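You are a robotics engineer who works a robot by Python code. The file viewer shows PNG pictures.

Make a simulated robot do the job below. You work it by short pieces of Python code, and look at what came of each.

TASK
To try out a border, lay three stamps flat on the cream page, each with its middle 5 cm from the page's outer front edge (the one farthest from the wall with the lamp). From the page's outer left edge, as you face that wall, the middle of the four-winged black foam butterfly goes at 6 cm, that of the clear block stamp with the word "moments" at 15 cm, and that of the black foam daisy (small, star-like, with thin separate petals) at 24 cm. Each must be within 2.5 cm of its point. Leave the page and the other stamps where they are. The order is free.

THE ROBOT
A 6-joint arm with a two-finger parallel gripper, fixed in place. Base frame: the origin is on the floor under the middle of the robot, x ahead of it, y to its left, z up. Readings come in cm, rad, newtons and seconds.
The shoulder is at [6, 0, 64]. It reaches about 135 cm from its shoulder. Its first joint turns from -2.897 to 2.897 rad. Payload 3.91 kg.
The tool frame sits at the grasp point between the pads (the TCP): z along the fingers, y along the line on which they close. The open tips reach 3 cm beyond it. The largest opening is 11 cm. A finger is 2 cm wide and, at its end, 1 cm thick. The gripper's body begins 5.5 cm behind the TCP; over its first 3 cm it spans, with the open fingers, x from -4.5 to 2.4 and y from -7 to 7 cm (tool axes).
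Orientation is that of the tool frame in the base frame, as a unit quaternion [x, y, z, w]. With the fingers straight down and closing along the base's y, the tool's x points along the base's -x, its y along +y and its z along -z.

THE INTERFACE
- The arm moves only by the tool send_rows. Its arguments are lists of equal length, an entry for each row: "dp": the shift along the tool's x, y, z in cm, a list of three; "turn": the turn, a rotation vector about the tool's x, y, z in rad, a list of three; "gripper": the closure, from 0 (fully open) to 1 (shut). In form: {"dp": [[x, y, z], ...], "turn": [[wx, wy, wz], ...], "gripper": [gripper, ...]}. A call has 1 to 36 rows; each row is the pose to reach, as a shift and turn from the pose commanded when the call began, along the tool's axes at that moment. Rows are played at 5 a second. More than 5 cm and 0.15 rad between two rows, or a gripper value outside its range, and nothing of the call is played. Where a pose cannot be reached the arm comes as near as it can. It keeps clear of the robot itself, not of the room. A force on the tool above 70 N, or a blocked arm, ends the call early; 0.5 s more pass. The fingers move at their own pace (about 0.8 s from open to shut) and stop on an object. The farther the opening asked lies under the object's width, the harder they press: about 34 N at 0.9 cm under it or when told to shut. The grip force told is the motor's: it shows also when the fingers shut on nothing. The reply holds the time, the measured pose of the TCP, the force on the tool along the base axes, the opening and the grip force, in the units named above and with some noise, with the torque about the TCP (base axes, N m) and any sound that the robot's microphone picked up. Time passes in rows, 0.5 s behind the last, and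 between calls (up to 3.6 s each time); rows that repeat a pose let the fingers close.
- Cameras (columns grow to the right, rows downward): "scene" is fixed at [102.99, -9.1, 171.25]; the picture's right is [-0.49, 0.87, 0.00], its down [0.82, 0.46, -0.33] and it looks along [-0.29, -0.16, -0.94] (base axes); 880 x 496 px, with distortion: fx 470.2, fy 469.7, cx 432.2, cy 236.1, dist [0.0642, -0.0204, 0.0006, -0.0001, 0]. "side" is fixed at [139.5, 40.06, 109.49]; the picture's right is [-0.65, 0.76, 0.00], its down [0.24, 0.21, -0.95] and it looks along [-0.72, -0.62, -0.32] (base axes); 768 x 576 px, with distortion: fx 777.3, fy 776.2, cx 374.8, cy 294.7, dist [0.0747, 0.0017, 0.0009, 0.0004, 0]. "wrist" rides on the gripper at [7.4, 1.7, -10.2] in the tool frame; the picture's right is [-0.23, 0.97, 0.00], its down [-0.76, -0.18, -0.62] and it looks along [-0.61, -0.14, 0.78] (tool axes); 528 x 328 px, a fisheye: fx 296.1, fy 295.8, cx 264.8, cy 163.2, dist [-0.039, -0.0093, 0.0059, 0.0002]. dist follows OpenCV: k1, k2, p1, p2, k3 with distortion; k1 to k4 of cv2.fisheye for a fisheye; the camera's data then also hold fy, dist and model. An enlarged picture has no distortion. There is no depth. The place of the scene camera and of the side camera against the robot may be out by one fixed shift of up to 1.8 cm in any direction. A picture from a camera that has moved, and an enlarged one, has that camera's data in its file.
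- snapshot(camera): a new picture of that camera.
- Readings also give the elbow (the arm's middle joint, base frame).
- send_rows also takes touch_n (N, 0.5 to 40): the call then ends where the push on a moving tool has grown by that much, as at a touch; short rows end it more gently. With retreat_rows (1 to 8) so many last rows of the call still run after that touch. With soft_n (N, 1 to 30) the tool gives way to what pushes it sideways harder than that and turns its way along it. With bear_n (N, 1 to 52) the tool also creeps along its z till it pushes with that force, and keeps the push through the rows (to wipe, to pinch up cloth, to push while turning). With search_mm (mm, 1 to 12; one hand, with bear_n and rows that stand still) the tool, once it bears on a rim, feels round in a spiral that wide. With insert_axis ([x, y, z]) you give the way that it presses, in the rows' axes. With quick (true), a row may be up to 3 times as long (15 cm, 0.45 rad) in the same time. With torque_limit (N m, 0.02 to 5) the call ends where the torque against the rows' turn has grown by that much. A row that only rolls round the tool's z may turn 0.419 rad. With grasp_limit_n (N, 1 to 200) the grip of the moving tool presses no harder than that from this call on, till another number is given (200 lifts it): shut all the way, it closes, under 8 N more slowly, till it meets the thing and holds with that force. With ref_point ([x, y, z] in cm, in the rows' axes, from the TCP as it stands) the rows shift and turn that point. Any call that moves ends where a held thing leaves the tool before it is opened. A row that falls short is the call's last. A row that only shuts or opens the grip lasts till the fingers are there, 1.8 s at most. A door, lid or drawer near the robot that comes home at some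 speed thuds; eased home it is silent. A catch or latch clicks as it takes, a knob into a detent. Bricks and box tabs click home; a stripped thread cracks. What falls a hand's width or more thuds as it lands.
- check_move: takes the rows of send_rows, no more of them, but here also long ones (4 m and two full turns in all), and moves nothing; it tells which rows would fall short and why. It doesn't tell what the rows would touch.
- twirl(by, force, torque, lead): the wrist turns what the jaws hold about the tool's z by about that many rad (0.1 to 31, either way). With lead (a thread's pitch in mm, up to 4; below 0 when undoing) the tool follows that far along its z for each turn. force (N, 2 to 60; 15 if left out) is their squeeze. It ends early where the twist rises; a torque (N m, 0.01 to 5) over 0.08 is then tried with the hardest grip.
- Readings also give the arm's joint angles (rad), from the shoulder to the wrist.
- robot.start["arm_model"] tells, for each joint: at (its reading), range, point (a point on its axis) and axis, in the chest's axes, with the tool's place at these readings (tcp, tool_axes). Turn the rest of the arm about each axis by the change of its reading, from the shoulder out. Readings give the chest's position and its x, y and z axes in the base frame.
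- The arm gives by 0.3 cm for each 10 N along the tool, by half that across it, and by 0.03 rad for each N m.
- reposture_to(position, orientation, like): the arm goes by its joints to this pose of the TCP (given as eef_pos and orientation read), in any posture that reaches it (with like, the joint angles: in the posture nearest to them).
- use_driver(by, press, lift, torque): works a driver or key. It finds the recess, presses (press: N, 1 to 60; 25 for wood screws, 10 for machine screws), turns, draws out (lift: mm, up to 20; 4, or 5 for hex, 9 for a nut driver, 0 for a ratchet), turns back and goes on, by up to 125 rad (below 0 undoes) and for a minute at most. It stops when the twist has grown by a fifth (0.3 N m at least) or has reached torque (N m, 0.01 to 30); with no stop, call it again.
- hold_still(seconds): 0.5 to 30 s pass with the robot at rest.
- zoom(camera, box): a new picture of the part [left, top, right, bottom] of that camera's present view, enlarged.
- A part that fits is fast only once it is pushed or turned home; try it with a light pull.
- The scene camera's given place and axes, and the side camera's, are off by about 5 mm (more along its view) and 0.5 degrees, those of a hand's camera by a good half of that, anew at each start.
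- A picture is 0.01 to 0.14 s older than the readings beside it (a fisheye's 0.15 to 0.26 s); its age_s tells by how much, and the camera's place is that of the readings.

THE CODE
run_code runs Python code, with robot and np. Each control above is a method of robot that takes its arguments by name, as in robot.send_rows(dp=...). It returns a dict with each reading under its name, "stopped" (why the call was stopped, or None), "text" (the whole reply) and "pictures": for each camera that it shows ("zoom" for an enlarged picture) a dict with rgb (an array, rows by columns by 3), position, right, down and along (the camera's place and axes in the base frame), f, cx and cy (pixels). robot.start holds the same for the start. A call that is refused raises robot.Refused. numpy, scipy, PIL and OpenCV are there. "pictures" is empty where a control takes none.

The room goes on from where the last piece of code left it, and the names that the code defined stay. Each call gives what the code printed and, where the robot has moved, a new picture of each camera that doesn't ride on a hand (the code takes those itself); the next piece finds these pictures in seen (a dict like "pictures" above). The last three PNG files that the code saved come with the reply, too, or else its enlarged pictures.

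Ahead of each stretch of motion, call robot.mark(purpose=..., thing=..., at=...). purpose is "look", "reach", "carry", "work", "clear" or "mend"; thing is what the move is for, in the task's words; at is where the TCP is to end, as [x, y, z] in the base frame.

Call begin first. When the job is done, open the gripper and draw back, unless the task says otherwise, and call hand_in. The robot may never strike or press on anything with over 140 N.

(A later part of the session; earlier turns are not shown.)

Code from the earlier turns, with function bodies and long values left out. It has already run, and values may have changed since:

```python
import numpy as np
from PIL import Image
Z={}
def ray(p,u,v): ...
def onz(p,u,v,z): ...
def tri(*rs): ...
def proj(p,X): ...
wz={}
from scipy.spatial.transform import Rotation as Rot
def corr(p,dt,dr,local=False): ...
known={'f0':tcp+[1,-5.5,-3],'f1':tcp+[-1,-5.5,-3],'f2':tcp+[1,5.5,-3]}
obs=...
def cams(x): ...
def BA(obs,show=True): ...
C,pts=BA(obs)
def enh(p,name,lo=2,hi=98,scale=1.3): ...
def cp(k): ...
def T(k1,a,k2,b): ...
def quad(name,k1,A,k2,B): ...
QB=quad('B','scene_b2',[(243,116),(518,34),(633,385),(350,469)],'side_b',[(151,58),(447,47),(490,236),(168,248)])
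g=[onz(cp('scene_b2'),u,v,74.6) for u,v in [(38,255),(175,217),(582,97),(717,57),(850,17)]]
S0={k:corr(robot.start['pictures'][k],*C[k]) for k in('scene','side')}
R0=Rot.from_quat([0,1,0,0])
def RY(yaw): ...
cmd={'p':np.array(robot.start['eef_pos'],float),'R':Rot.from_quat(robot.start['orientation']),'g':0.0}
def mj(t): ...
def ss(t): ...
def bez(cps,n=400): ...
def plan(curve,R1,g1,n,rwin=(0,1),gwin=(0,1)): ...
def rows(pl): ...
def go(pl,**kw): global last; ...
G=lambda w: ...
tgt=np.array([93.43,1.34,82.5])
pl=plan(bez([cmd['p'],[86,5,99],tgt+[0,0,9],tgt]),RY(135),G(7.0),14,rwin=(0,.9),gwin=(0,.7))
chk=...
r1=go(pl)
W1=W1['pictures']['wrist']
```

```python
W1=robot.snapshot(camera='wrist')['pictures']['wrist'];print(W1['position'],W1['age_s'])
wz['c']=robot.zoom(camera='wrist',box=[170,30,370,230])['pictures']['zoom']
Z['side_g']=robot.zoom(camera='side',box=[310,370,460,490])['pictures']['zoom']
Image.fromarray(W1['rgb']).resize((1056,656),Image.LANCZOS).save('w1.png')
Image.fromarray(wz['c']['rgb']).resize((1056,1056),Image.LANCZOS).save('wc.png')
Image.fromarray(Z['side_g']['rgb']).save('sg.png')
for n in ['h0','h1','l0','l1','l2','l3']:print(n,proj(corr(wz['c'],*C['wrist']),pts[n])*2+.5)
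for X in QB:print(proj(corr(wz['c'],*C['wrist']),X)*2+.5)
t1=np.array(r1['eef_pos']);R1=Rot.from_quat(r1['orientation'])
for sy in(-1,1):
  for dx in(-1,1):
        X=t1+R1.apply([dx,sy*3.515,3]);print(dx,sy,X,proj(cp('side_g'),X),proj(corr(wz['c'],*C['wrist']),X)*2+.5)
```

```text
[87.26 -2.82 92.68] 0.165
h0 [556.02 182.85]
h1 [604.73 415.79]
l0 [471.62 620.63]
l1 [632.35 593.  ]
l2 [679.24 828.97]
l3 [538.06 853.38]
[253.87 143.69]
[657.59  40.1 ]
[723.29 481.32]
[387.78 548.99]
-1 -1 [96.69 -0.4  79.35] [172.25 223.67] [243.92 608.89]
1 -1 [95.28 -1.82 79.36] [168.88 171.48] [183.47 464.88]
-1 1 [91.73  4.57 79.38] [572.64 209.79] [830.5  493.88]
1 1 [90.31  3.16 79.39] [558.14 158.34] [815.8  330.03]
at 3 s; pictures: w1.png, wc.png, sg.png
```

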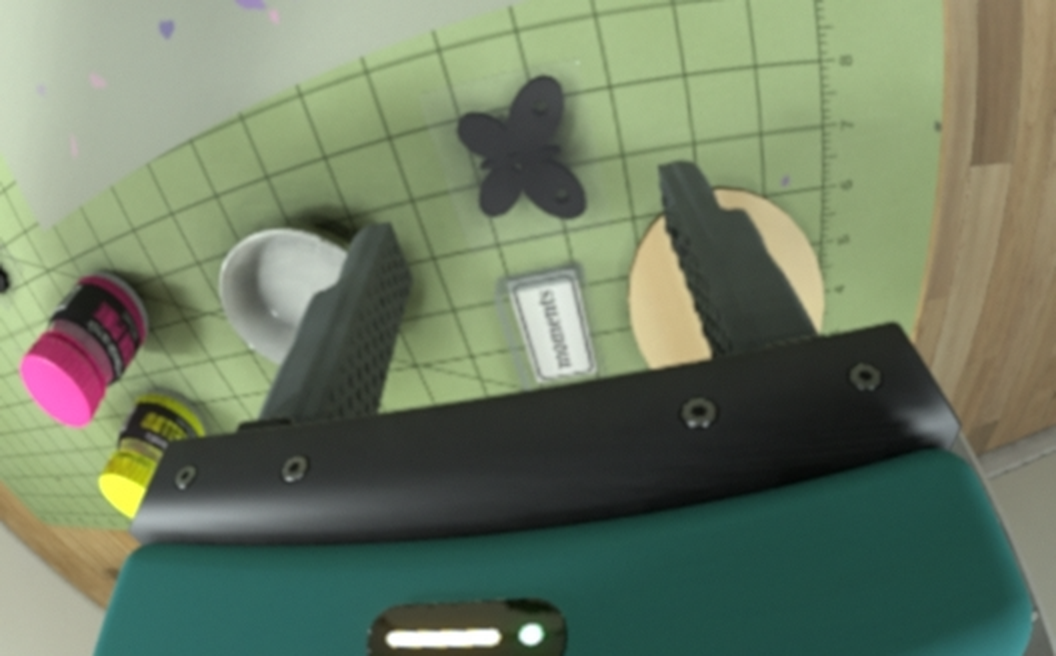

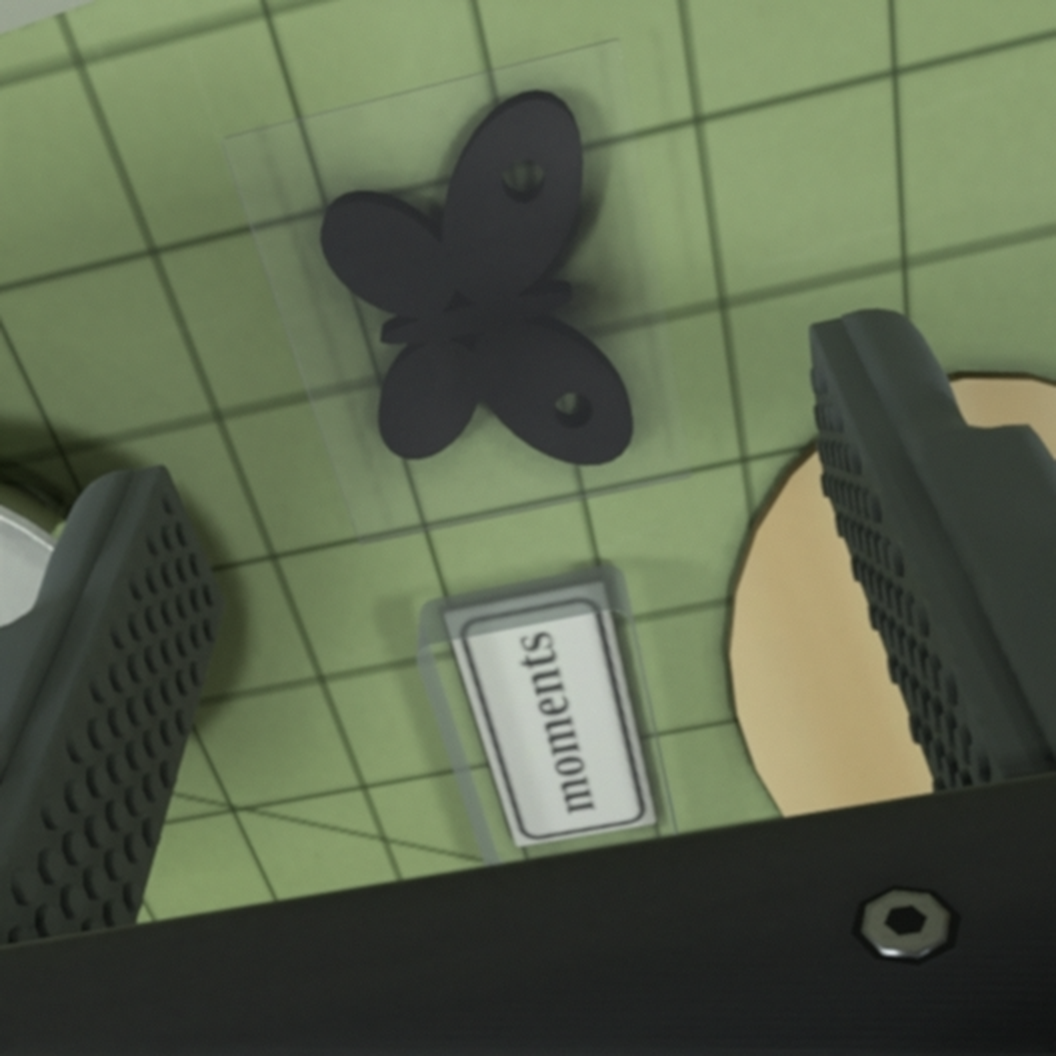

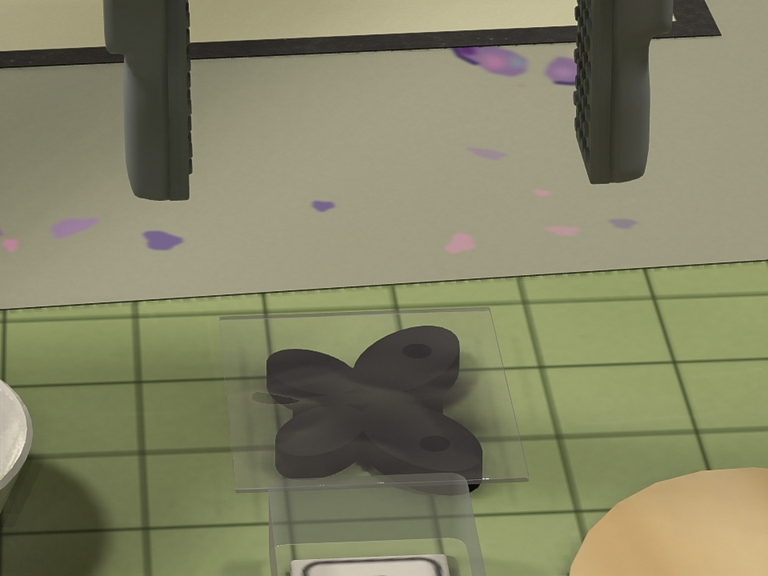

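```python
h=lambda u,v:((u-.5)/2,(v-.5)/2)
obs2=list(obs)
for n,uv in [('h0',(523,180)),('h1',(573,409)),('l0',(444,612)),('l1',(603,582)),('l2',(656,823)),('l3',(519,847)),('B0',(225,138)),('B1',(619,39)),('B3',(360,543))]:
    obs2.append(('wrist',wz['c'],n,h(*uv),1.5))
for i,(a,b,c) in enumerate(zip([(243,116),(518,34),(633,385),(350,469)],[(151,58),(447,47),(490,236),(168,248)],[(219,317),(490,308),(528,479),(236,491)])):
    obs2+=[('scene',Z['scene_b2'],'B%d'%i,a,3),('side',Z['side_b'],'B%d'%i,b,2),('side',Z['side_g'],'B%d'%i,c,2)]
for i,(a,b) in enumerate(zip([(295,105),(535,64),(559,258),(317,301)],[(268,203),(538,201),(479,282),(199,284)])):
    obs2+=[('scene',Z['scene_d'],'D%d'%i,a,3),('side',Z['side_d'],'D%d'%i,b,2)]
fp=lambda dx,sy:t1+R1.apply([dx*.95,sy*3.515,3])
known.update(g0=fp(-1,-1),g1=fp(-1,1),g2=fp(1,1),g3=fp(1,-1))
obs2+=[('side',Z['side_g'],'g0',(189,199),4),('side',Z['side_g'],'g1',(591,183),4),('side',Z['side_g'],'g2',(576,136),5),
 ('wrist',wz['c'],'g3',h(164,466),3),('wrist',wz['c'],'g0',h(220,600),3),('wrist',wz['c'],'g2',h(810,325),3)]
C,pts=BA(obs2)
for o in obs2:
    X=known.get(o[2],pts.get(o[2]));e=(proj(corr(o[1],*C[o[0]]),X)-o[3])/o[4]
    if np.abs(e).max()>1.5:print(o[0],o[2],e)
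g=[onz(cp('scene_b2'),u,v,pts['B0'][2]-.63) for u,v in [(38,255),(175,217),(582,97),(717,57),(850,17)]]
print(np.linalg.norm(g[-1]-g[0])/6)
print(np.mean([pts['B%d'%i] for i in range(4)],0))
```

```text
cost 38.50779319993959 164 max 3.361482346600906
[ 0.96  0.34  0.4   0.15 -0.27 -0.01 -0.43 -0.67 -0.37  0.24  0.4   0.17
  0.52  0.04 -0.53  1.56  1.64 -1.67 -0.29 -1.81  0.06]
B0 [93.38 -2.85 74.76] [0.04 0.04 0.06]
B1 [89.72  0.82 74.78] [0.04 0.04 0.06]
B2 [94.1   5.2  74.75] [0.06 0.05 0.06]
B3 [97.77  1.52 74.74] [0.04 0.04 0.05]
D0 [ 82.51 -51.17  74.66] [0.15 0.19 0.13]
D1 [ 79.07 -46.98  74.76] [0.14 0.18 0.13]
D2 [ 82.67 -43.99  74.71] [0.13 0.16 0.12]
D3 [ 86.11 -48.13  74.63] [0.14 0.17 0.13]
P0 [ 76.38 -46.24  74.25] [0.13 0.17 0.09]
P1 [ 54.7  -25.99  74.25] [0.12 0.15 0.09]
P2 [75.49 -3.76 74.25] [0.08 0.07 0.08]
P3 [ 97.19 -23.97  74.24] [0.09 0.1  0.09]
h0 [91.81  0.72 74.69] [0.04 0.04 0.06]
h1 [94.17  3.11 74.68] [0.04 0.04 0.06]
l0 [98.41  3.4  74.41] [0.05 0.04 0.06]
l1 [96.56  5.3  74.44] [0.04 0.04 0.06]
l2 [100.42   9.11  74.4 ] [0.05 0.05 0.06]
l3 [102.32   7.24  74.4 ] [0.05 0.05 0.06]
wrist l0 [-3.05  0.87]
wrist l1 [-0.32 -1.62]
wrist l2 [ 3.36 -1.  ]
wrist f1 [-1.53 -1.1 ]
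wrist g0 [1.95 0.21]
2.5494565475116424
[93.74  1.17 74.76]
at 3 s; pictures: none, as the robot has not moved
```

```python
tgt=np.array([93.67,1.14,77.47])
robot.mark(purpose='reach',thing='four-winged black foam butterfly',at=tgt.tolist())
pl=plan(bez([cmd['p'],tgt+[0,0,2.5],tgt]),RY(135),G(7.0),10)
r2=go(pl,touch_n=3)
Z['side_h']=robot.zoom(camera='side',box=[320,400,450,500])['pictures']['zoom']
wz['d']=robot.zoom(camera='wrist',box=[170,30,370,230])['pictures']['zoom']
```

```text
time: 7.0
eef_pos: [93.72, 1.23, 77.55]
orientation: [-0.382, 0.924, 0.001, -0.003]
wrist_force: [0.0, 0.3, 0.3]
ft_torque: [0.01, -0.05, 0.02]
opening: 7.03
grasp_force: 0.1
joint angles: [-0.012, 0.536, 0.0, 1.377, 0.002, 1.23, -0.775]
elbow: [40.21, 0.29, 112.67]
joints allow a turn about the tool's z of: [3.665, -2.094]
chest position: [6.31, -0.06, 63.94]
chest axes: [[1.0, 0.0, -0.0054], [0.0, 1.0, 0.0], [0.0054, 0.0, 1.0]]
cmd [93.67  1.14 77.47] stopped None
at 7 s; pictures: scene, side, 029_zoom.png, 030_zoom.png
```

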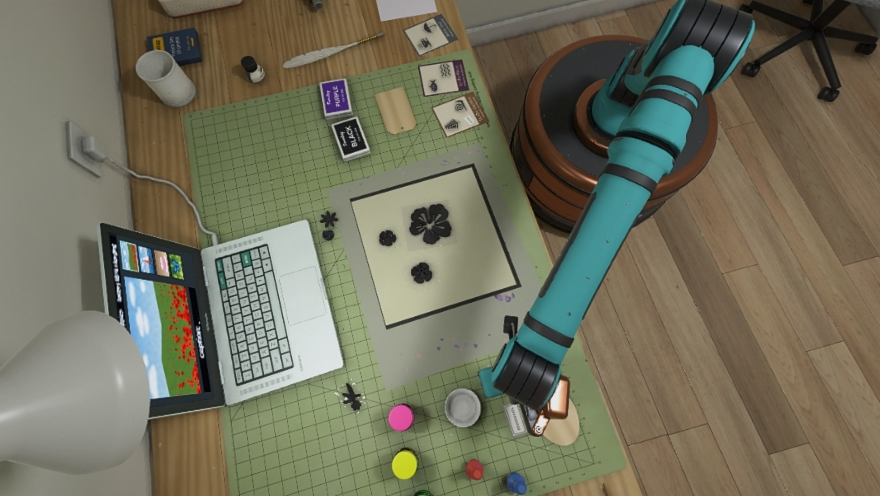

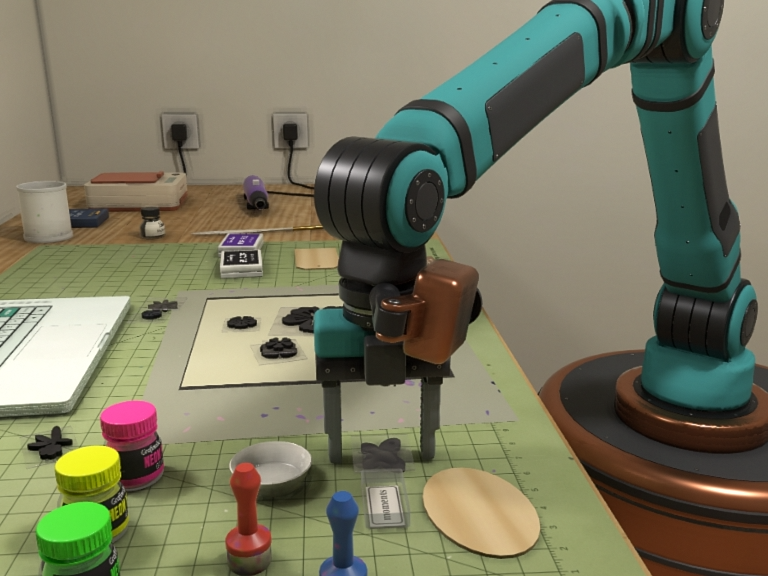

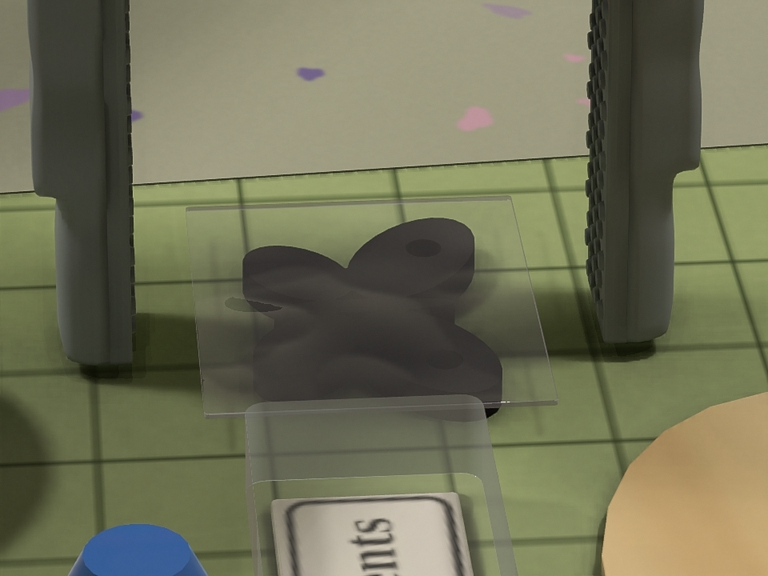

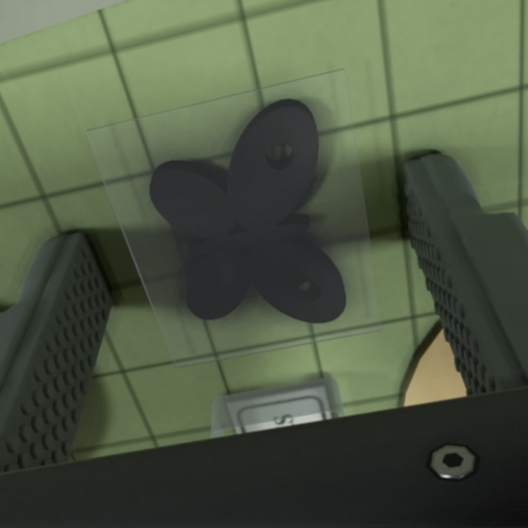

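```python
t2=np.array(r2['eef_pos']);R2=Rot.from_quat(r2['orientation'])
cw=corr(wz['d'],*C['wrist'])
for n,a,b in [('B0',(186,208),(87,130)),('B1',(510,197),(343,69)),('B2',(557,402),(381,329)),('B3',(205,415),(176,366)),('tip-,-',(132,363),(112,297)),('tip+,+',(587,289),(405,160))]:
    X,e=tri(ray(cp('side_h'),*a),ray(cw,*b));print(n,X,np.round(e[0],2),R2.inv().apply(X-t2))
```

```text
B0 [93.19 -2.94 74.63] 0.08 [ 3.31 -2.6   2.93]
B1 [89.54  0.73 74.66] 0.06 [3.3  2.59 2.91]
B2 [93.95  5.14 74.67] 0.06 [-2.94  2.6   2.88]
B3 [97.62  1.44 74.64] 0.05 [-2.93 -2.62  2.88]
tip-,- [96.81 -0.78 74.28] 0.06 [-0.79 -3.62  3.25]
tip+,+ [90.43  3.03 74.25] 0.09 [1.05 3.59 3.32]
at 7 s; pictures: none, as the robot has not moved
```

```python
r3=go([(cmd['p'],cmd['R'],1.0)],grasp_limit_n=10)
Z['side_i']=robot.zoom(camera='side',box=[320,400,450,500])['pictures']['zoom']
wz['e']=robot.zoom(camera='wrist',box=[170,30,370,230])['pictures']['zoom']
```

```text
time: 8.7
eef_pos: [93.67, 1.28, 77.55]
orientation: [-0.382, 0.924, 0.0, 0.001]
wrist_force: [0.5, 0.1, 0.6]
mean force: [-0.17, 0.28, 0.21]
ft_torque: [0.03, 0.02, -0.03]
opening: 5.17
grasp_force: 8.2
joint angles: [-0.014, 0.532, 0.0, 1.382, -0.002, 1.22, -0.773]
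elbow: [40.25, 0.33, 112.51]
joints allow a turn about the tool's z of: [3.665, -2.094]
chest position: [6.31, -0.05, 63.95]
chest axes: [[1.0, 0.0, -0.0053], [0.0, 1.0, -0.0001], [0.0053, 0.0001, 1.0]]
cmd [93.67  1.14 77.47] stopped None
at 9 s; pictures: scene, side, 033_zoom.png, 034_zoom.png
```

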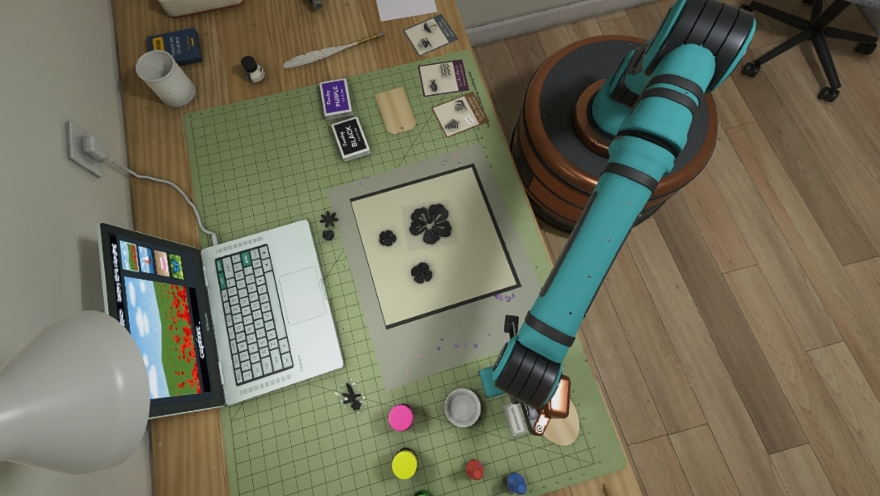

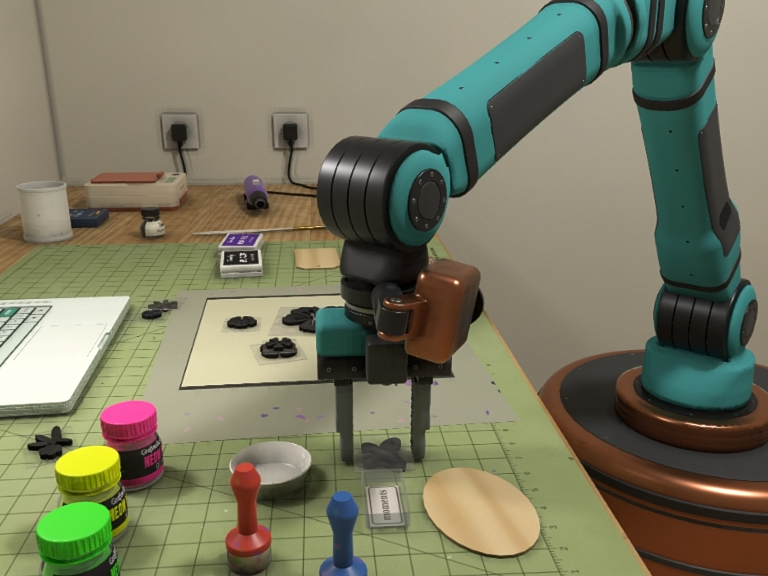

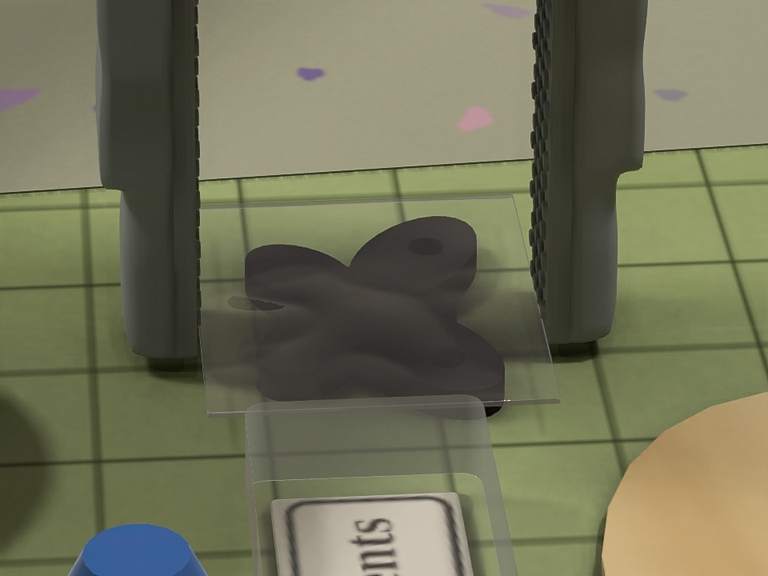

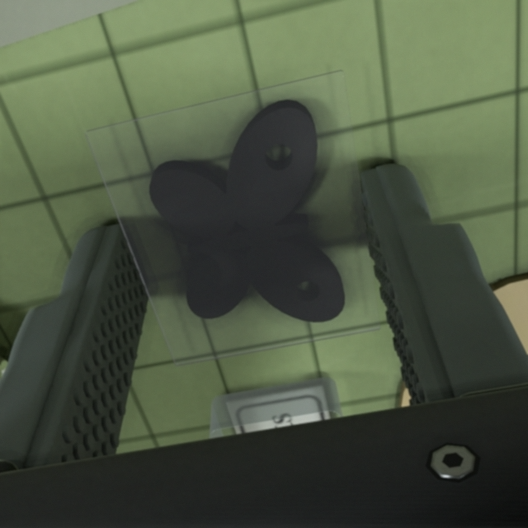

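```python
def frame(pts):
    FL=pts['P2'];b=pts['P3']-FL+pts['P0']-pts['P1'];r=pts['P1']-FL+pts['P0']-pts['P3'];b[2]=r[2]=0
    return FL,b/np.linalg.norm(b),r/np.linalg.norm(r)
FL,bk,rt=frame(pts);print(bk,rt,bk@rt)
goal={d:FL+5*bk+d*rt for d in(6,15,24)};print(goal)
yawP=np.degrees(np.arctan2(-bk[1],-bk[0]));print(yawP)
tgt=np.r_[goal[6][:2],77.72]-RY(yawP).apply([0.1,0,0])
robot.mark(purpose='carry',thing='four-winged black foam butterfly',at=tgt.tolist())
a=cmd['p']
pl=plan(bez([a,a+[0,0,6],a+[0,0,7],tgt+[0,0,7],tgt+[0,0,6],tgt+[0,0,.6]]),RY(yawP),1.0,15)
pl[-1]=(tgt+[0,0,.45],pl[-1][1],1.0)
pl+=[(tgt+[0,0,.15],pl[-1][1],1.0),(tgt,pl[-1][1],1.0)]
print(np.array([p[0] for p in pl]))
r4=go(pl)
Z['side_j']=robot.zoom(camera='side',box=[320,300,470,410])['pictures']['zoom']
wz['f']=robot.zoom(camera='wrist',box=[170,30,370,230])['pictures']['zoom']
W2=robot.snapshot(camera='wrist')['pictures']['wrist']
```

```text
[ 0.73 -0.68  0.  ] [-0.68 -0.73  0.  ] -0.0011235387396704034
{6: array([ 75.05, -11.55,  74.25]), 15: array([ 68.9 , -18.12,  74.25]), 24: array([ 62.76, -24.7 ,  74.25])}
136.9943430619441
[[ 93.67   1.14  77.79]
 [ 93.65   1.13  78.74]
 [ 93.45   0.99  80.25]
 [ 92.47   0.32  81.89]
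 [ 90.62  -0.94  82.94]
 [ 88.34  -2.48  83.52]
 [ 85.87  -4.17  83.8 ]
 [ 83.33  -5.89  83.87]
 [ 80.84  -7.58  83.72]
 [ 78.55  -9.14  83.31]
 [ 76.61 -10.46  82.51]
 [ 75.42 -11.27  81.08]
 [ 75.14 -11.46  79.59]
 [ 75.12 -11.48  78.64]
 [ 75.12 -11.48  78.17]
 [ 75.12 -11.48  77.87]
 [ 75.12 -11.48  77.72]]
time: 12.5
eef_pos: [75.0, -11.62, 77.73]
orientation: [-0.399, 0.917, 0.001, 0.0]
wrist_force: [-0.8, 0.5, -0.8]
ft_torque: [0.0, 0.04, -0.02]
opening: 5.15
grasp_force: 8.5
joint angles: [0.166, 0.251, 0.0, 1.81, 0.002, 1.079, -0.99]
elbow: [24.87, -3.18, 120.51]
joints allow a turn about the tool's z of: [3.84, -1.92]
chest position: [6.3, -0.02, 63.9]
chest axes: [[1.0, 0.0, -0.0041], [0.0, 1.0, 0.0005], [0.0041, -0.0005, 1.0]]
cmd [ 75.12 -11.48  77.72] stopped None
at 12 s; pictures: scene, side, 037_zoom.png, 038_zoom.png
```

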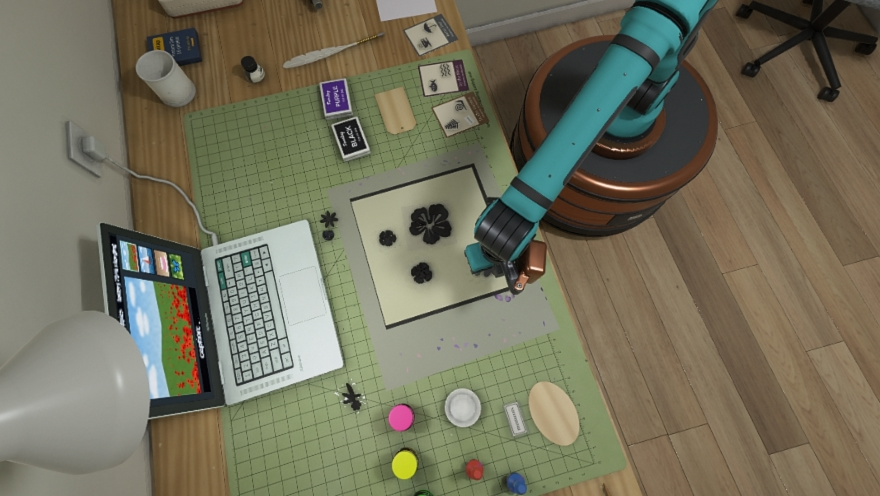

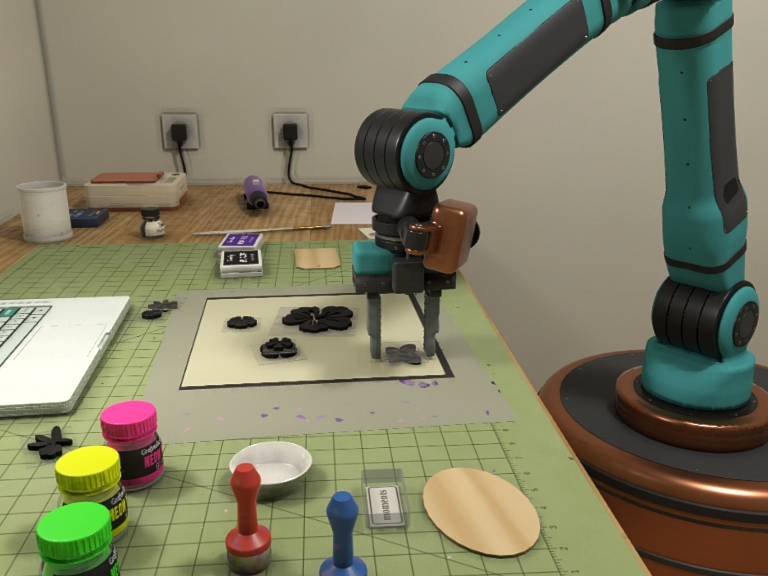

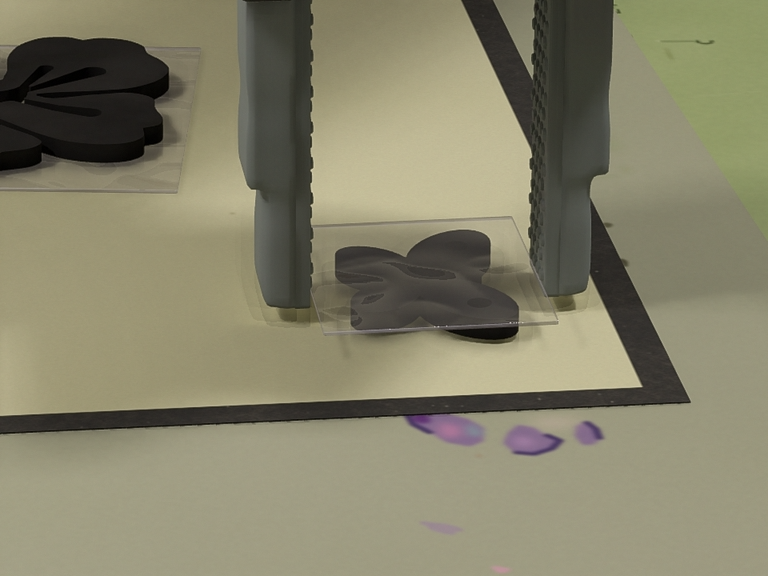

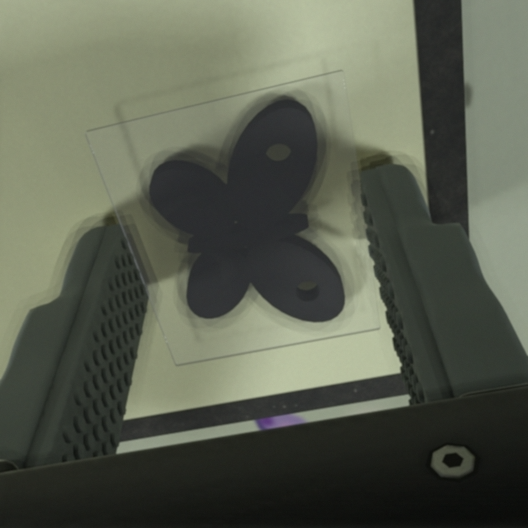

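```python
QM=quad('M','scene_m',[(321,92),(487,45),(595,385),(423,436)],'side_b',[(204,234),(421,227),(466,460),(226,467)])
lab=np.mean([pts['l%d'%i] for i in range(4)],0);print(lab)
p=cmd['p']-[0,0,.1]
robot.mark(purpose='clear',thing='four-winged black foam butterfly',at=(p+[0,0,3]).tolist())
r5=go([(p,cmd['R'],1.0),(p,cmd['R'],G(6.6))])
tgt=np.r_[(QM.mean(0)[:2]+lab[:2])/2,80.8]
robot.mark(purpose='reach',thing='clear block stamp "moments"',at=[tgt[0],tgt[1],77.8])
a=cmd['p']
pl=plan(bez([a,a+[0,0,7],a+[0,0,8],tgt+[0,0,5],tgt+[0,0,4],tgt]),RY(134.8),G(5.3),15,gwin=(.35,.8))
r6=go(pl)
Z['side_k']=robot.zoom(camera='side',box=[320,420,460,540])['pictures']['zoom']
wz['g']=robot.zoom(camera='wrist',box=[170,30,370,230])['pictures']['zoom']
```

```text
M [98.35  2.88 75.81] 0.06
M [96.01  5.29 75.81] 0.0
M [100.4    9.65  75.73] 0.0
M [102.78   7.23  75.76] 0.04
 centre [99.39  6.26 75.78]
  len 3.35 ang 134.2
  len 6.19 ang 44.8
  len 3.40 ang -45.6
  len 6.21 ang -135.6
[99.43  6.26 74.41]
time: 13.1
eef_pos: [75.09, -11.53, 77.56]
orientation: [-0.399, 0.917, 0.002, 0.0]
wrist_force: [0.9, 0.1, -0.1]
ft_torque: [0.03, 0.03, 0.0]
opening: 6.63
grasp_force: 0.1
joint angles: [0.166, 0.251, 0.0, 1.81, 0.002, 1.079, -0.99]
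elbow: [24.88, -3.2, 120.63]
joints allow a turn about the tool's z of: [4.014, -1.92]
chest position: [6.3, -0.02, 63.9]
chest axes: [[1.0, 0.0, -0.0041], [0.0, 1.0, 0.0005], [0.0041, -0.0005, 1.0]]
cmd [ 75.12 -11.48  77.62] stopped None
time: 16.8
eef_pos: [99.51, 6.29, 80.65]
orientation: [-0.381, 0.925, 0.003, 0.0]
wrist_force: [-0.6, -0.4, 0.3]
ft_torque: [0.0, -0.02, 0.02]
opening: 5.32
grasp_force: 0.1
joint angles: [-0.066, 0.63, 0.0, 1.157, 0.003, 1.351, -0.717]
elbow: [44.61, 2.62, 109.24]
joints allow a turn about the tool's z of: [3.665, -2.269]
chest position: [6.28, -0.03, 63.98]
chest axes: [[1.0, 0.0, -0.0058], [-0.0001, 1.0, -0.0003], [0.0058, 0.0003, 1.0]]
cmd [99.41  6.26 80.8 ] stopped None
at 17 s; pictures: scene, side, 043_zoom.png, 044_zoom.png
```

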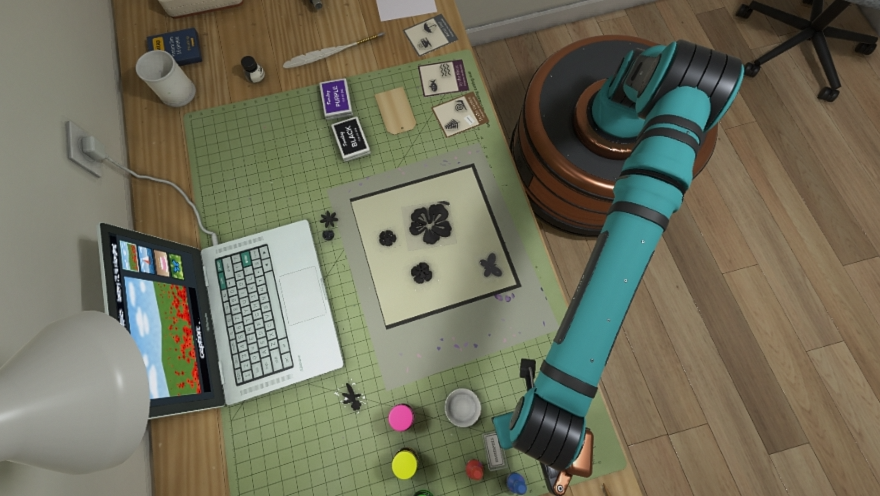

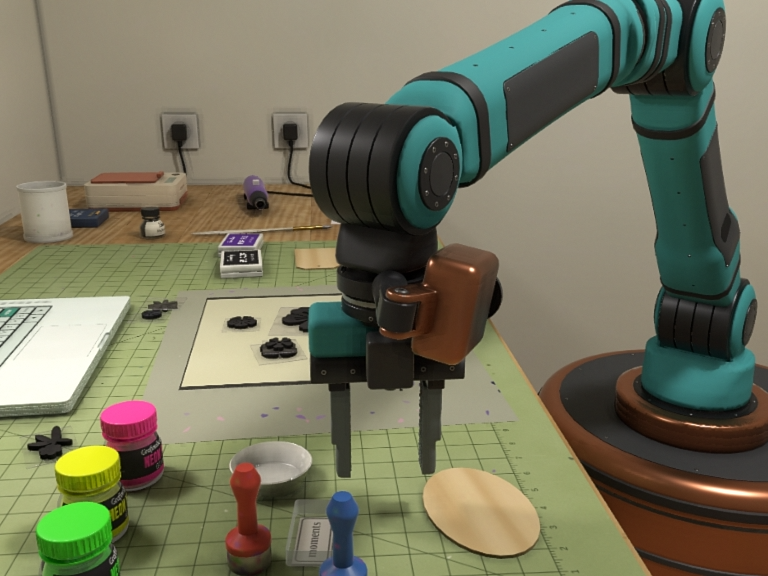

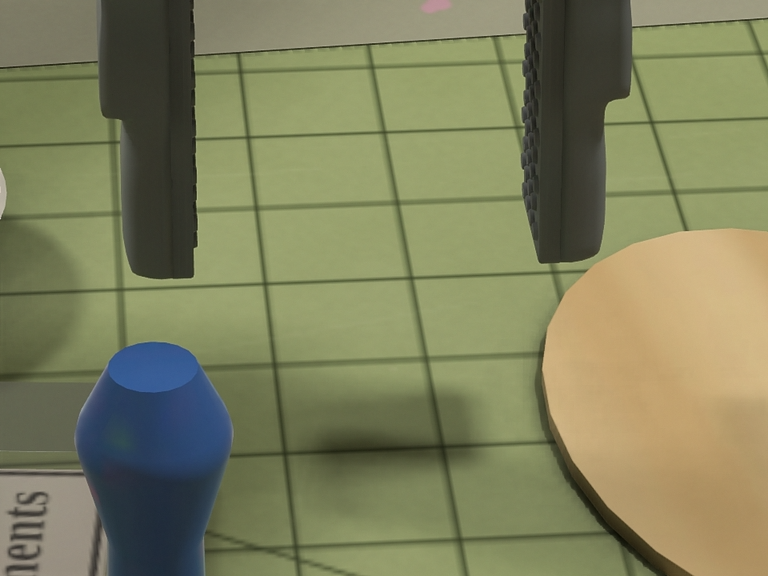

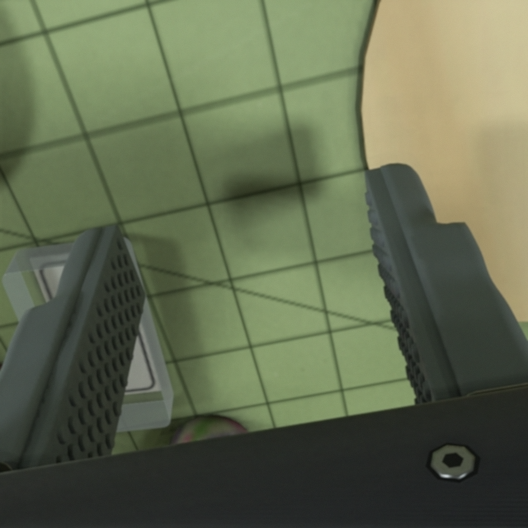

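```python
Z['scene_m2']=robot.zoom(camera='scene',box=[455,420,535,490])['pictures']['zoom']
Z['side_m2']=robot.zoom(camera='side',box=[215,450,385,576])['pictures']['zoom']
wz['h']=robot.zoom(camera='wrist',box=[110,70,290,230])['pictures']['zoom']
```

```text
at 17 s; pictures: 046_zoom.png, 047_zoom.png, 048_zoom.png
```

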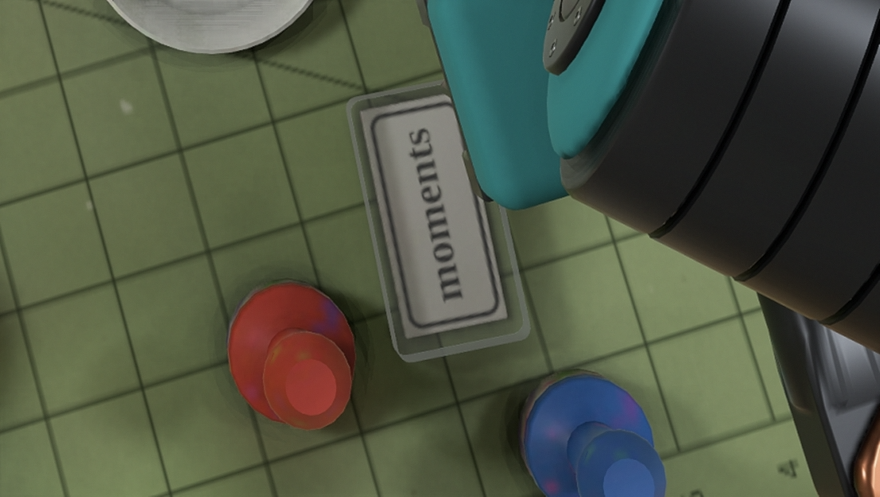

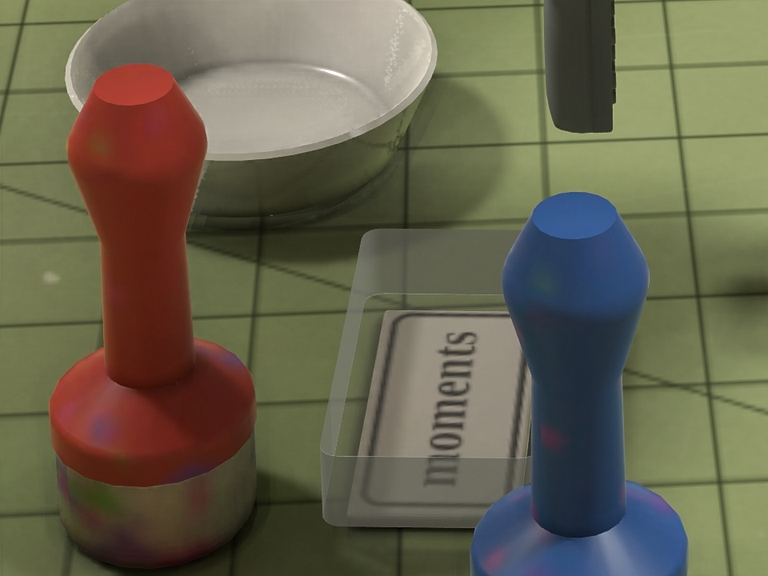

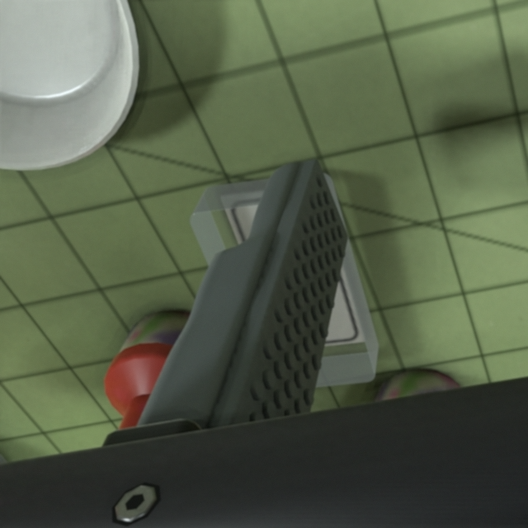

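```python
L=[onz(cp('scene_m2'),u,v,74.41) for u,v in[(361,110),(508,317),(408,339)]]
print(np.array(L));cL=(L[0]+L[1])/2
d=L[2]-L[0];print('long',np.linalg.norm(d),np.degrees(np.arctan2(d[1],d[0])));d=L[1]-L[2];print('short',np.linalg.norm(d),np.degrees(np.arctan2(d[1],d[0])));print('centre',cL)
print(T('scene_m2',(361,110),'side_m2',(385,310)),T('scene_m2',(408,339),'side_m2',(354,519)))
red,_=T('scene_m2',(311,385),'side_m2',(134,84));blue,_=T('scene_m2',(629,485),'side_m2',(574,215));print(red,blue)
yawM=np.degrees(np.arctan2(*(L[2]-L[0])[1::-1]))+90
Rm=RY(yawM);print(yawM)
for n,X in[('red',red),('blue',blue),('bowl',np.array([102.55,-3.4,76.3]))]:print(n,Rm.inv().apply(X-np.r_[cL[:2],77.8]))
for u,v in[(229,345),(354,345),(263,380),(352,380)]:print(onz(cp('scene_m2'),u,v,76 if v<350 else 80.5))
# lowest parts of the hand, seen from the side
Z['side_hand']=robot.zoom(camera='side',box=[290,230,520,410])['pictures']['zoom']
Z['scene_hand']=robot.zoom(camera='scene',box=[480,345,620,496])['pictures']['zoom']
```

```text
[[104.9    2.39  74.41]
 [107.41   7.93  74.41]
 [109.13   5.93  74.41]]
long 5.508663430907578 39.913411219038736
short 2.63250162412818 130.57293137981083
centre [106.16   5.16  74.41]
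(array([104.91,   2.38,  74.4 ]), np.float64(0.013717936678674863)) (array([109.11,   5.95,  74.35]), np.float64(0.029668240860972608))
[110.74   3.25  81.79] [108.97  10.69  81.8 ]
129.91341121903872
red [-2.29 -4.4  -3.99]
blue [-5.71  2.44 -4.  ]
bowl [ 8.26 -4.25  1.5 ]
[111.37   1.82  76.  ]
[109.83   4.56  76.  ]
[111.3    2.39  80.5 ]
[110.25   4.24  80.5 ]
at 17 s; pictures: 049_zoom.png, 050_zoom.png
```

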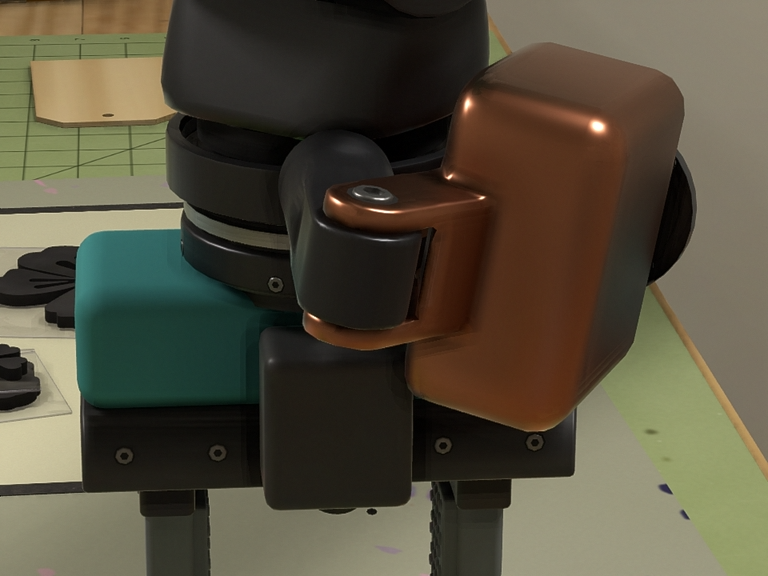

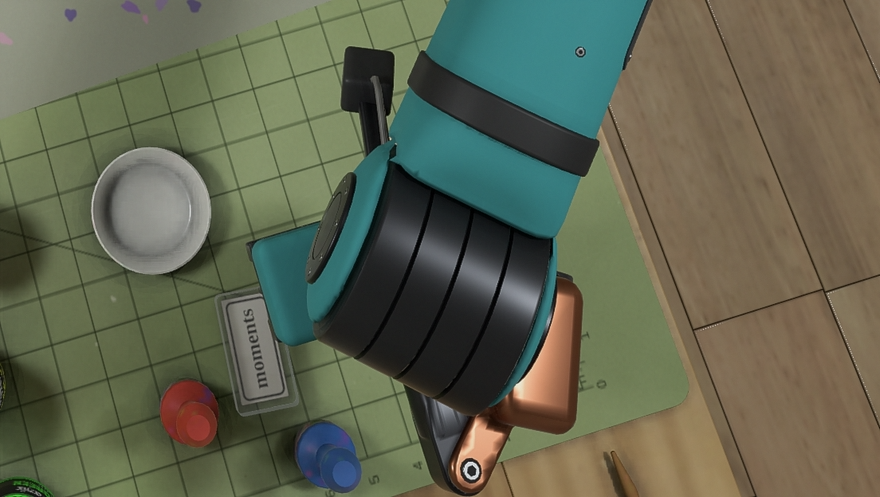

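```python
offM=1.1
tgt=np.r_[cL[:2],77.95]+Rm.apply([offM,0,0])
robot.mark(purpose='reach',thing='clear block stamp "moments"',at=tgt.tolist())
a=cmd['p'];up=np.r_[tgt[:2],81.0]
pl=plan(bez([a,(a+up)/2+[0,0,.4],up,up,up-[0,0,.5],tgt]),Rm,G(4.9),11,rwin=(0,.6),gwin=(0,.3))
print(np.array([np.r_[Rm.inv().apply(p[0]-tgt)] for p in pl]))
r7=go(pl)
Z['side_l']=robot.zoom(camera='side',box=[215,450,385,576])['pictures']['zoom']
wz['i']=robot.zoom(camera='wrist',box=[170,30,370,230])['pictures']['zoom']
```

```text
[[ 3.27  5.03 -2.88]
 [ 3.    4.6  -2.95]
 [ 2.55  3.92 -3.03]
 [ 1.98  3.05 -3.09]
 [ 1.33  2.05 -3.11]
 [ 0.66  1.01 -3.03]
 [ 0.09  0.14 -2.53]
 [ 0.    0.01 -1.51]
 [ 0.    0.   -0.69]
 [ 0.    0.   -0.18]
 [ 0.    0.    0.  ]]
time: 19.4
eef_pos: [105.18, 4.42, 77.93]
orientation: [-0.342, 0.94, -0.001, 0.0]
wrist_force: [-0.9, 1.7, 0.0]
ft_torque: [0.04, 0.01, 0.0]
opening: 5.02
grasp_force: 0.0
joint angles: [-0.045, 0.756, 0.0, 0.988, 0.0, 1.393, -0.653]
elbow: [50.23, 1.95, 103.96]
joints allow a turn about the tool's z of: [3.665, -2.269]
chest position: [6.31, -0.03, 63.98]
chest axes: [[1.0, 0.0, -0.0063], [0.0, 1.0, -0.0002], [0.0063, 0.0002, 1.0]]
cmd [105.31   4.45  77.95] stopped None
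at 19 s; pictures: scene, side, 052_zoom.png, 053_zoom.png
```

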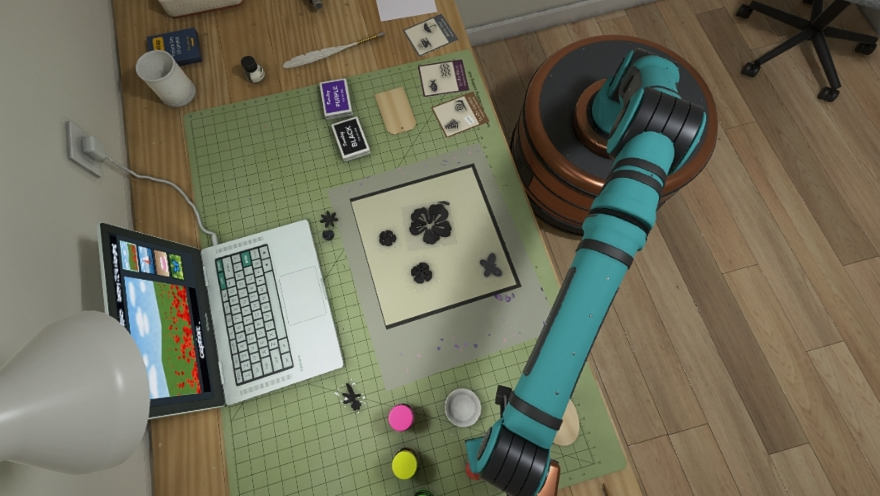

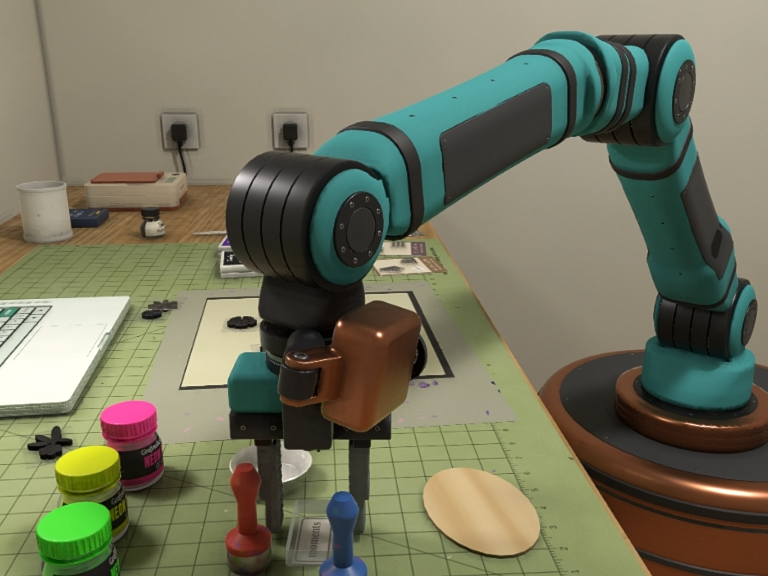

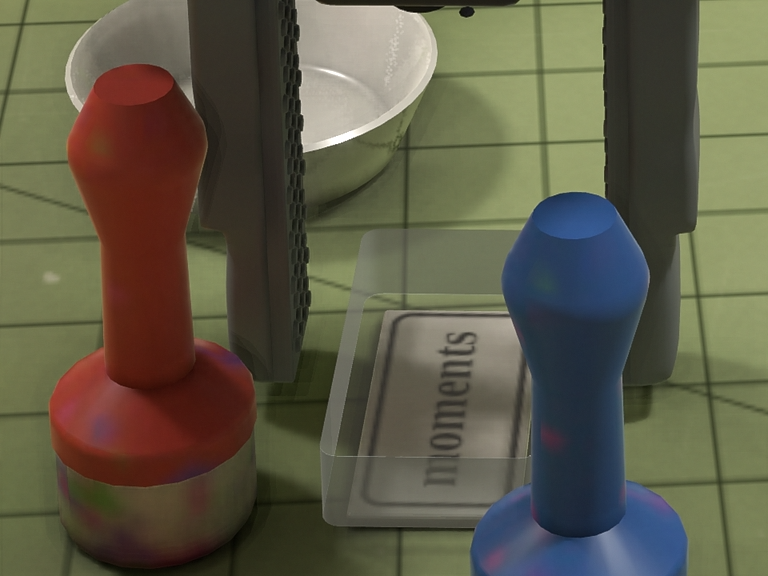

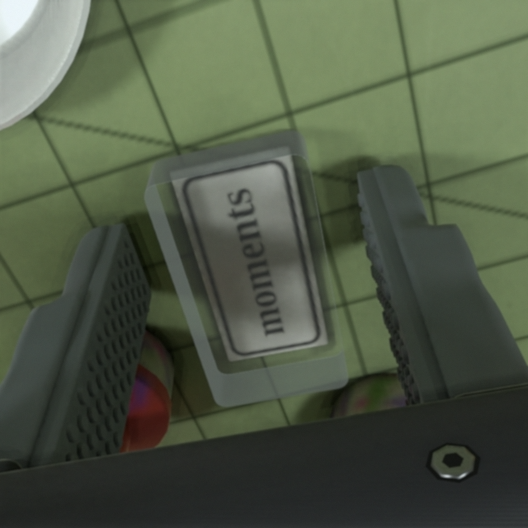

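```python
r8=go([(cmd['p'],cmd['R'],1.0)],grasp_limit_n=20)
wz['j']=robot.zoom(camera='wrist',box=[170,30,370,230])['pictures']['zoom']
Z['side_n']=robot.zoom(camera='side',box=[215,450,385,576])['pictures']['zoom']
```

```text
time: 20.6
eef_pos: [105.23, 4.46, 77.97]
orientation: [-0.342, 0.94, 0.0, -0.001]
wrist_force: [-0.3, -1.1, 0.2]
mean force: [-0.24, -0.05, 0.48]
ft_torque: [-0.01, 0.01, -0.01]
opening: 3.3
grasp_force: 18.9
joint angles: [-0.045, 0.757, 0.0, 0.983, -0.002, 1.398, -0.651]
elbow: [50.4, 1.9, 103.9]
joints allow a turn about the tool's z of: [3.665, -2.269]
chest position: [6.32, -0.03, 63.98]
chest axes: [[1.0, 0.0, -0.0063], [0.0, 1.0, -0.0002], [0.0063, 0.0002, 1.0]]
cmd [105.31   4.45  77.95] stopped None
at 21 s; pictures: scene, side, 056_zoom.png, 057_zoom.png
```

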